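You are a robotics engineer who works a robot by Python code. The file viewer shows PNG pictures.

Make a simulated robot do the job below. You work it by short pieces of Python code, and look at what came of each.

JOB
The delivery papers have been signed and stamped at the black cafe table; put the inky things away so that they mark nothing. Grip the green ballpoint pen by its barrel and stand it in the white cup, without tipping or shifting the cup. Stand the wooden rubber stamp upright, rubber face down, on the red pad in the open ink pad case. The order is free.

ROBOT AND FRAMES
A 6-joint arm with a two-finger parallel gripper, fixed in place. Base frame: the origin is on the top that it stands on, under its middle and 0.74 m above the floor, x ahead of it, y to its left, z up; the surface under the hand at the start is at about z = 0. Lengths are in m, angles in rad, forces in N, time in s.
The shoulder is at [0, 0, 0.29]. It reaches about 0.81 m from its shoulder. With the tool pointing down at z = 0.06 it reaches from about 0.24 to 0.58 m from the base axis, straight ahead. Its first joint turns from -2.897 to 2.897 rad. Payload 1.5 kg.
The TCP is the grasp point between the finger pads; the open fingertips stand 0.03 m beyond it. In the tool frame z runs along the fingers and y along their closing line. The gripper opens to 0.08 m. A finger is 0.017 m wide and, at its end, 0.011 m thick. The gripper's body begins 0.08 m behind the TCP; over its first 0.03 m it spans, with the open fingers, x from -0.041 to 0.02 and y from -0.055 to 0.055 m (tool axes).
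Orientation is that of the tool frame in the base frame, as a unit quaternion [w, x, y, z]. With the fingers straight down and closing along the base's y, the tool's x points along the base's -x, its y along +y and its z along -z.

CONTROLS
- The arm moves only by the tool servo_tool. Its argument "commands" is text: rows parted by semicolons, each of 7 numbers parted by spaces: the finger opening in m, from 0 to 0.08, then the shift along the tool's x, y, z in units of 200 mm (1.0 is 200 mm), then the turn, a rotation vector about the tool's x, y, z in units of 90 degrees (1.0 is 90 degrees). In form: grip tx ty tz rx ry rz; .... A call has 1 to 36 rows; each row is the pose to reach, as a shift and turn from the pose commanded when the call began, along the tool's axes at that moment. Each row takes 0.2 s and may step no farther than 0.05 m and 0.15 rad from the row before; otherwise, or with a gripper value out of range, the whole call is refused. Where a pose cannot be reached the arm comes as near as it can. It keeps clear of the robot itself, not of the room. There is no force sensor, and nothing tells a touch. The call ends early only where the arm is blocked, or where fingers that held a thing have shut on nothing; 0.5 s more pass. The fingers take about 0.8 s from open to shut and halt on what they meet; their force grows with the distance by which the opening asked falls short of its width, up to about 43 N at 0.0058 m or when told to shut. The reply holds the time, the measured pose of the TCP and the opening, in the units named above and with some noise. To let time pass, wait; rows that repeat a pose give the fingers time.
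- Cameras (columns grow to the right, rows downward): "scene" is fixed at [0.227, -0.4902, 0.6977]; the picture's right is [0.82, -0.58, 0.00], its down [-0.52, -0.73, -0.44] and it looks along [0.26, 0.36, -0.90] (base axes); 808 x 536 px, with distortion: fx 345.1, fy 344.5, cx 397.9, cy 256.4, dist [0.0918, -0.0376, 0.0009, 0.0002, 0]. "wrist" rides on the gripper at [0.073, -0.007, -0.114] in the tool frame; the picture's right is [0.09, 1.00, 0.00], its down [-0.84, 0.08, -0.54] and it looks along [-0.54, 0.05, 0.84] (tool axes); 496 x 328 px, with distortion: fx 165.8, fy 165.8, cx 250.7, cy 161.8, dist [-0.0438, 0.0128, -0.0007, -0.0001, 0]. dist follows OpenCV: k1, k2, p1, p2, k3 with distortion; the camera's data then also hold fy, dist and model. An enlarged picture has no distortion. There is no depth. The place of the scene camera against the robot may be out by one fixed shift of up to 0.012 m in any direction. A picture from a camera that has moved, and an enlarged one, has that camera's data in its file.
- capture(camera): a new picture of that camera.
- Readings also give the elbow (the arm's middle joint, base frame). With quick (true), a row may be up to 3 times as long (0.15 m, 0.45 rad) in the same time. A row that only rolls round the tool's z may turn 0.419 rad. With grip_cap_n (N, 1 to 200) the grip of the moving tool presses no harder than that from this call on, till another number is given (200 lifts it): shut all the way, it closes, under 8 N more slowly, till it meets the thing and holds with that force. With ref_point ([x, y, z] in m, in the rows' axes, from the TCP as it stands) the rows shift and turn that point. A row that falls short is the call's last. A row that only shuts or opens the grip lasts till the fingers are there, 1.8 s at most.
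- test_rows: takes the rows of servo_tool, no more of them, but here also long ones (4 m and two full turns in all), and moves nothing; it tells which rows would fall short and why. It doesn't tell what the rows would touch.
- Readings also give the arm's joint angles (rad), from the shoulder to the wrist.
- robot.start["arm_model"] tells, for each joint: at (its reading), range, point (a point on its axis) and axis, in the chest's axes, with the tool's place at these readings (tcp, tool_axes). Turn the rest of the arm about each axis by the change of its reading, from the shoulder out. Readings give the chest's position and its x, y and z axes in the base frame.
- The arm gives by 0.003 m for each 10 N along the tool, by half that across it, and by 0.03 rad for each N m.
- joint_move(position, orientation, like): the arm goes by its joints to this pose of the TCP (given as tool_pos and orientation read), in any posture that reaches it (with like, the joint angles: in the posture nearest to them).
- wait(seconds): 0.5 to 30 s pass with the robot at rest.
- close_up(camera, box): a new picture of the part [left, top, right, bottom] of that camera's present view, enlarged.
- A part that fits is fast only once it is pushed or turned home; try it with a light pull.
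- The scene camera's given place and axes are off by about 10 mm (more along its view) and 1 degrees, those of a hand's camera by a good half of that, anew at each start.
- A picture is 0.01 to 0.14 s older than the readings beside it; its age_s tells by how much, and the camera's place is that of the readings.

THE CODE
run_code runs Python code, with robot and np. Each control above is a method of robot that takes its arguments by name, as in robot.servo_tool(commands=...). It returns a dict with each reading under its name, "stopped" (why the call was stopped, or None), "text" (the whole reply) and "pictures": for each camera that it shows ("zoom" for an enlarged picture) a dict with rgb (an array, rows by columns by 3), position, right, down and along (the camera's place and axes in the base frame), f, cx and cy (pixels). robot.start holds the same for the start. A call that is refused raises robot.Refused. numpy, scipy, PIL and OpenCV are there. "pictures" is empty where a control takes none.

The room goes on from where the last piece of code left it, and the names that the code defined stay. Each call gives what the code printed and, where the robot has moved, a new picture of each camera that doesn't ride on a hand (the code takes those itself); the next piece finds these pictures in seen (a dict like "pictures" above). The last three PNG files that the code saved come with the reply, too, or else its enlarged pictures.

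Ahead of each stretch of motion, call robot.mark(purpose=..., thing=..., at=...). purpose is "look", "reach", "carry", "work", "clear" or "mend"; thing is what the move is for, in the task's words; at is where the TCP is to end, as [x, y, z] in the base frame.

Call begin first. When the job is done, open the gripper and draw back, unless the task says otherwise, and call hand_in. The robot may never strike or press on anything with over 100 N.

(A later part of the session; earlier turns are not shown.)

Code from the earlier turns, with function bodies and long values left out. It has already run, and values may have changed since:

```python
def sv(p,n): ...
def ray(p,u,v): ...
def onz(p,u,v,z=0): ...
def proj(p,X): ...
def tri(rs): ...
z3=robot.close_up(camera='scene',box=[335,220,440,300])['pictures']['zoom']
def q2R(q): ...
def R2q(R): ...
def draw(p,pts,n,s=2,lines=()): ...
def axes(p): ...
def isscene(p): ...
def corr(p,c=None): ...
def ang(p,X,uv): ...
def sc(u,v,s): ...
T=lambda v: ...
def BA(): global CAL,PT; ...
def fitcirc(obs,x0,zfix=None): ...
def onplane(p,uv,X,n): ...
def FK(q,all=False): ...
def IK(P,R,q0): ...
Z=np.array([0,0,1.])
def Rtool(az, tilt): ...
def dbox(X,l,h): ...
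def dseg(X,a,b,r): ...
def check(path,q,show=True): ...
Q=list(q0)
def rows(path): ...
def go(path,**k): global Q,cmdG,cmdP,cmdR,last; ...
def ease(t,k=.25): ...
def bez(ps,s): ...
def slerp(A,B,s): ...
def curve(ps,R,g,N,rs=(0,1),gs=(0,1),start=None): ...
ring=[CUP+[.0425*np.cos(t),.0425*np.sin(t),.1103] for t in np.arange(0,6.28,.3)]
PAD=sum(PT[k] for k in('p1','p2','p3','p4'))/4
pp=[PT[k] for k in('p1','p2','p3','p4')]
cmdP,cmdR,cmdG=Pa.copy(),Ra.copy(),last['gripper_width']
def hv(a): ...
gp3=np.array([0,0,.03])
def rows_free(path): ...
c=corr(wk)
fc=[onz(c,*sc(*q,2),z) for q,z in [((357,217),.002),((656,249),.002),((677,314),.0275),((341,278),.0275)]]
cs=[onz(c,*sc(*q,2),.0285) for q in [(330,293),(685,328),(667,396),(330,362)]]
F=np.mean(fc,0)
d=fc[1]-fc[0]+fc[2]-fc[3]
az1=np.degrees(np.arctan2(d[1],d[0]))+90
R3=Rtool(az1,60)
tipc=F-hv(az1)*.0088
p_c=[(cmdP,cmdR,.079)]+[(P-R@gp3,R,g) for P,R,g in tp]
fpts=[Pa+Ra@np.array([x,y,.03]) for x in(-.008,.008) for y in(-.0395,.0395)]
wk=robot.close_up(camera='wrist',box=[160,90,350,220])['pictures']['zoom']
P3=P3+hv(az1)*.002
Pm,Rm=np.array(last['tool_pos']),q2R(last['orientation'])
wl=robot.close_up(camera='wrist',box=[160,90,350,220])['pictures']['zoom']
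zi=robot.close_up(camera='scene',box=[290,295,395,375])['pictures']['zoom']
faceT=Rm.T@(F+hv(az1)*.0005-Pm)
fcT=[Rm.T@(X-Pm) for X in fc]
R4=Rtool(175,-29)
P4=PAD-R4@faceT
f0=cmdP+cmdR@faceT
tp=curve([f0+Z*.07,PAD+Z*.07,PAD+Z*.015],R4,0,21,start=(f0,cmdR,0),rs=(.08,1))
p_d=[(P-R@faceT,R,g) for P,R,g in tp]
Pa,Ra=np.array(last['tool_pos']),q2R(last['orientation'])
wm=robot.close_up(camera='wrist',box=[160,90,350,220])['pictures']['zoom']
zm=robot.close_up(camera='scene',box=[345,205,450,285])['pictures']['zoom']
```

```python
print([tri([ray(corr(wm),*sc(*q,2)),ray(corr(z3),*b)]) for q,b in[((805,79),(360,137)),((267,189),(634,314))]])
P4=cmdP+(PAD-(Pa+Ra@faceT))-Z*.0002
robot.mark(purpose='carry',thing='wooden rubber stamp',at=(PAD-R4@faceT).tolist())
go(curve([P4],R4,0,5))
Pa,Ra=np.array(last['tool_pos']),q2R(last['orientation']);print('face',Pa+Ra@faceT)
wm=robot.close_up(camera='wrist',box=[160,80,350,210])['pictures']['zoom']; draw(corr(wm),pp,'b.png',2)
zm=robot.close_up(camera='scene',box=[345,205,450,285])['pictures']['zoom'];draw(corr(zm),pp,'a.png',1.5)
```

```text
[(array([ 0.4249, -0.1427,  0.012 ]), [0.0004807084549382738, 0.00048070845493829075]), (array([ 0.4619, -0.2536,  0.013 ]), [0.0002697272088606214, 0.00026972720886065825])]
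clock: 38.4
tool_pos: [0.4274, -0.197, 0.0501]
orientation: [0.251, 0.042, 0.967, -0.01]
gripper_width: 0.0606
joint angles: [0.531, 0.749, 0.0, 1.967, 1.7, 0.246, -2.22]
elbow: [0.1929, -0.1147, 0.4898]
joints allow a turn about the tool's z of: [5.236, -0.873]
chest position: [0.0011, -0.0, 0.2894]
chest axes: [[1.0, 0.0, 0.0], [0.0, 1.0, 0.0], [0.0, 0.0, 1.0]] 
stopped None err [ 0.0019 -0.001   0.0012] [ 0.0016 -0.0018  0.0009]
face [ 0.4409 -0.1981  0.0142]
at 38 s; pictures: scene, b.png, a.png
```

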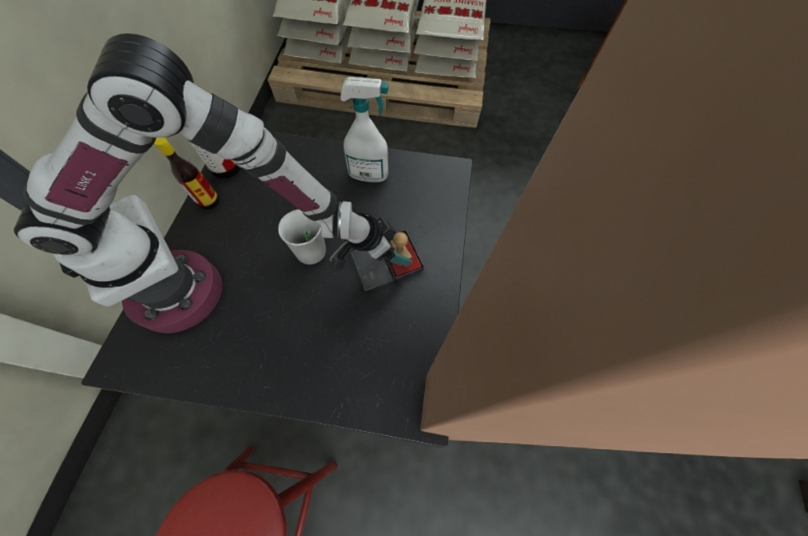

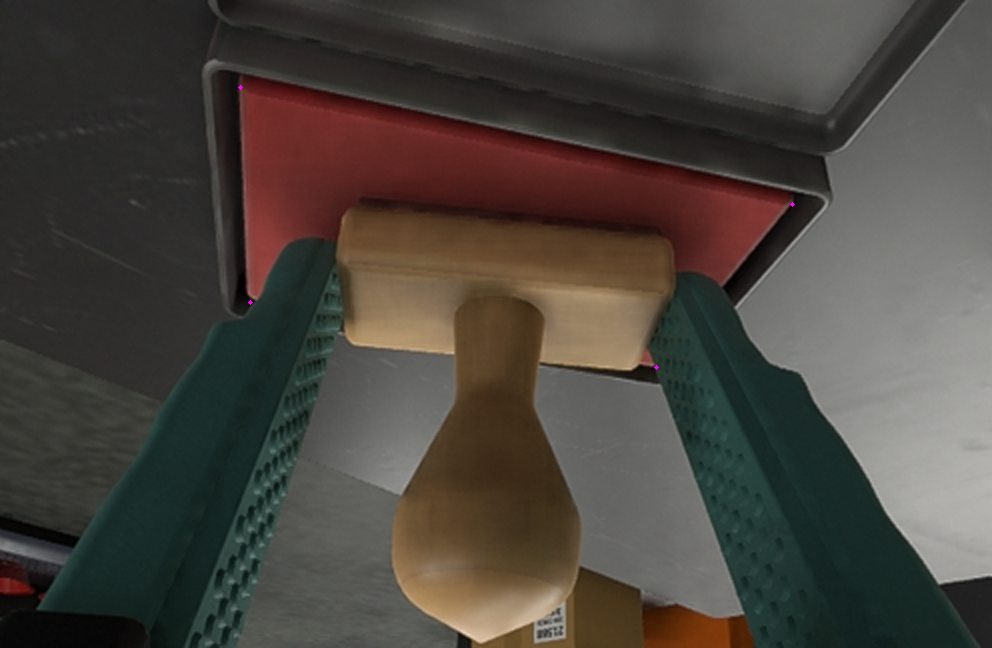

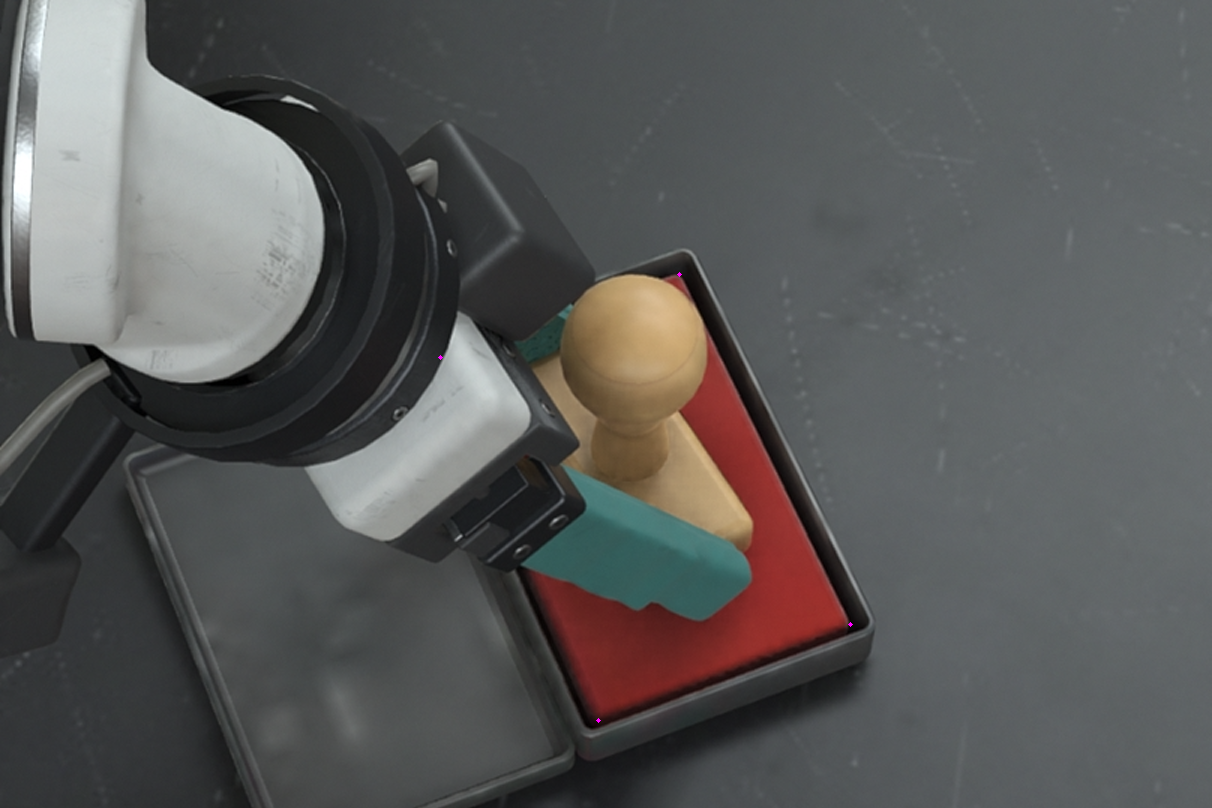

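```python
P5=cmdP-Z*.0012; Pend=P5+Z*.14
path=[(P5,R4,0),(P5,R4,.074)]+curve([Pend],R4,.08,9,start=(P5,R4,.074),gs=(.15,.4))
robot.mark(purpose='clear',thing='wooden rubber stamp',at=Pend.tolist())
go(path)
wm=robot.capture(camera='wrist')['pictures']['wrist']; draw(corr(wm),[],'b.png',2)
zm=robot.close_up(camera='scene',box=[345,210,450,290])['pictures']['zoom'];draw(corr(zm),pp+[PAD+Z*.078],'a.png',1.5)
zb=robot.close_up(camera='scene',box=[240,180,370,275])['pictures']['zoom'];draw(corr(zb),ring,'c.png',1.5)
```

```text
clock: 41.2
tool_pos: [0.4268, -0.1964, 0.1889]
orientation: [0.251, 0.043, 0.967, -0.011]
gripper_width: 0.0798
joint angles: [0.529, 0.398, 0.0, 1.925, 0.433, 0.468, -1.023]
elbow: [0.1232, -0.0734, 0.5541]
joints allow a turn about the tool's z of: [4.014, -1.92]
chest position: [0.0011, -0.0, 0.2894]
chest axes: [[1.0, 0.0, 0.0], [0.0, 1.0, 0.0], [0.0, 0.0, 1.0]] 
stopped None err [ 0.0013 -0.0004  0.0012] [ 0.0002 -0.0018 -0.0015]
at 41 s; pictures: scene, b.png, a.png, c.png
```

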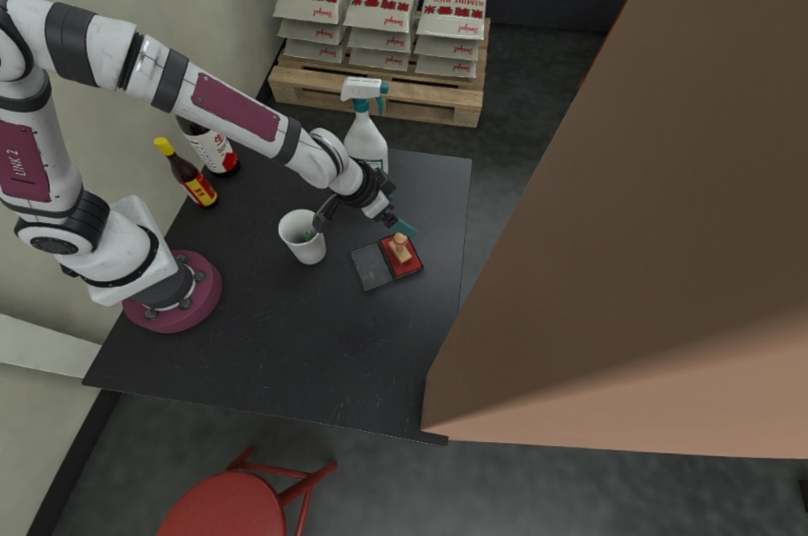

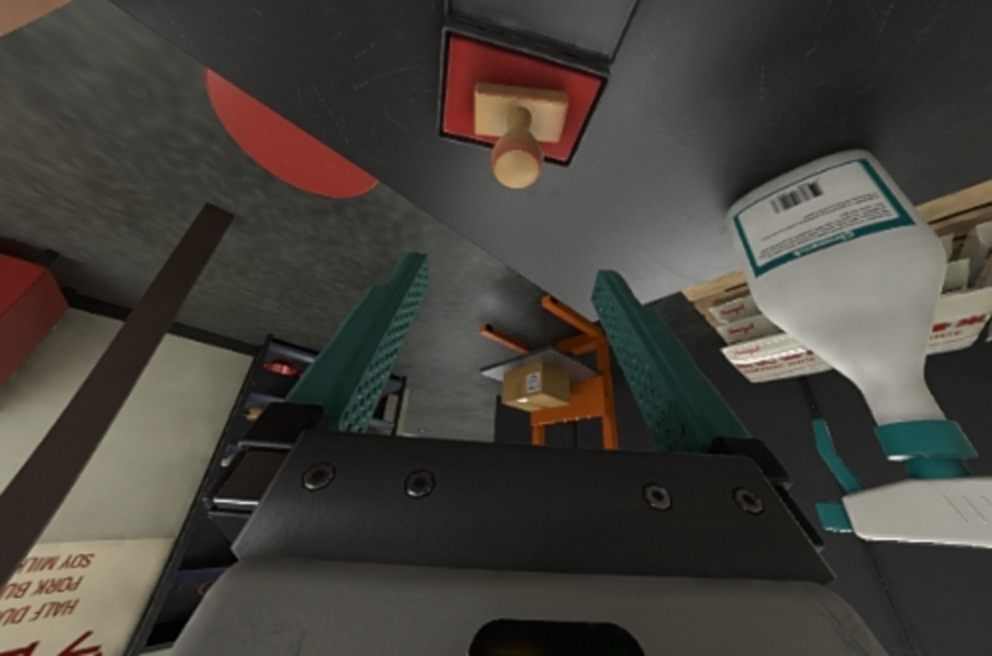

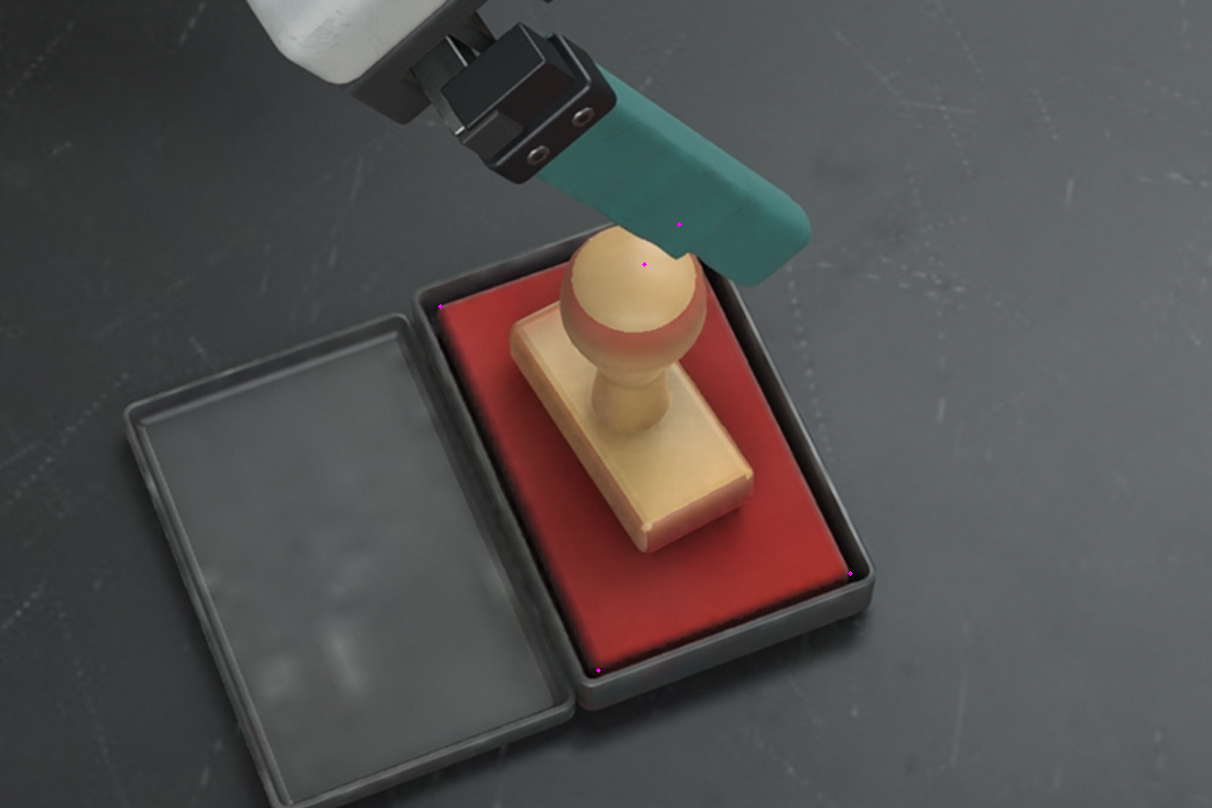

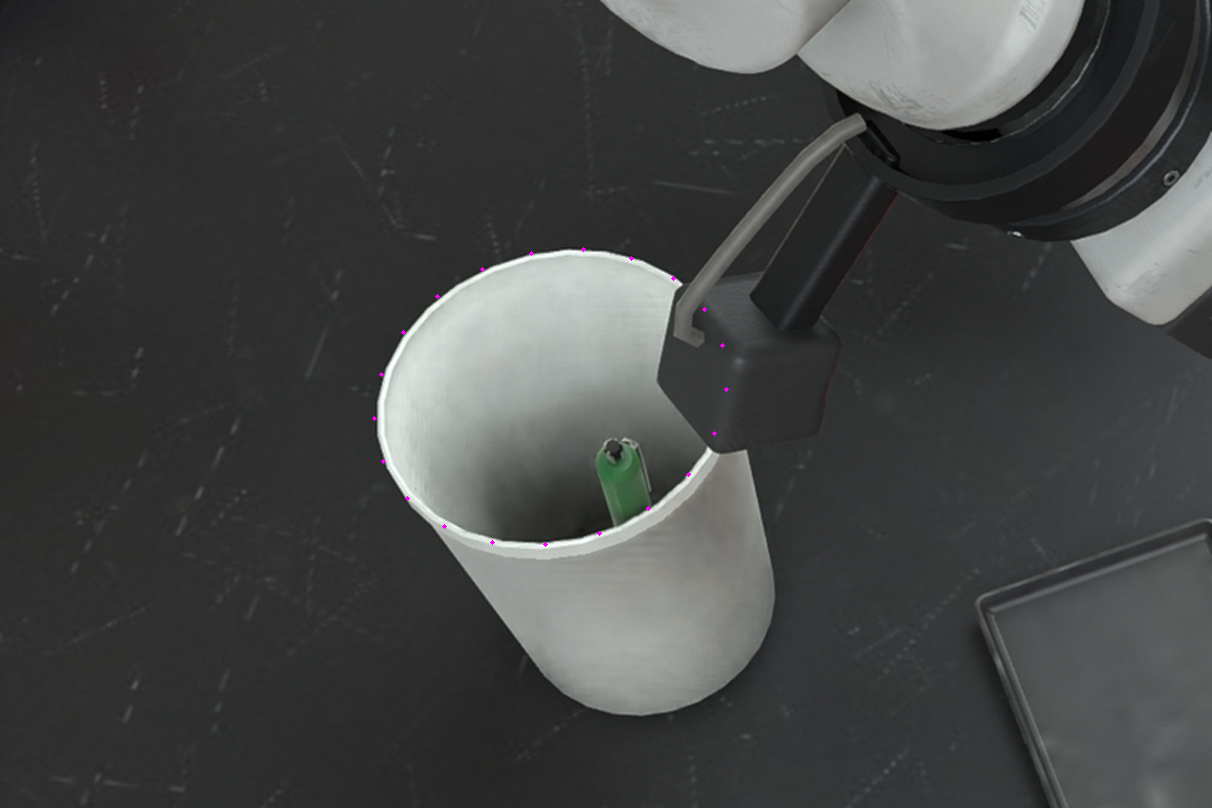

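Request:
hand_in()

```text
Handed in.
```

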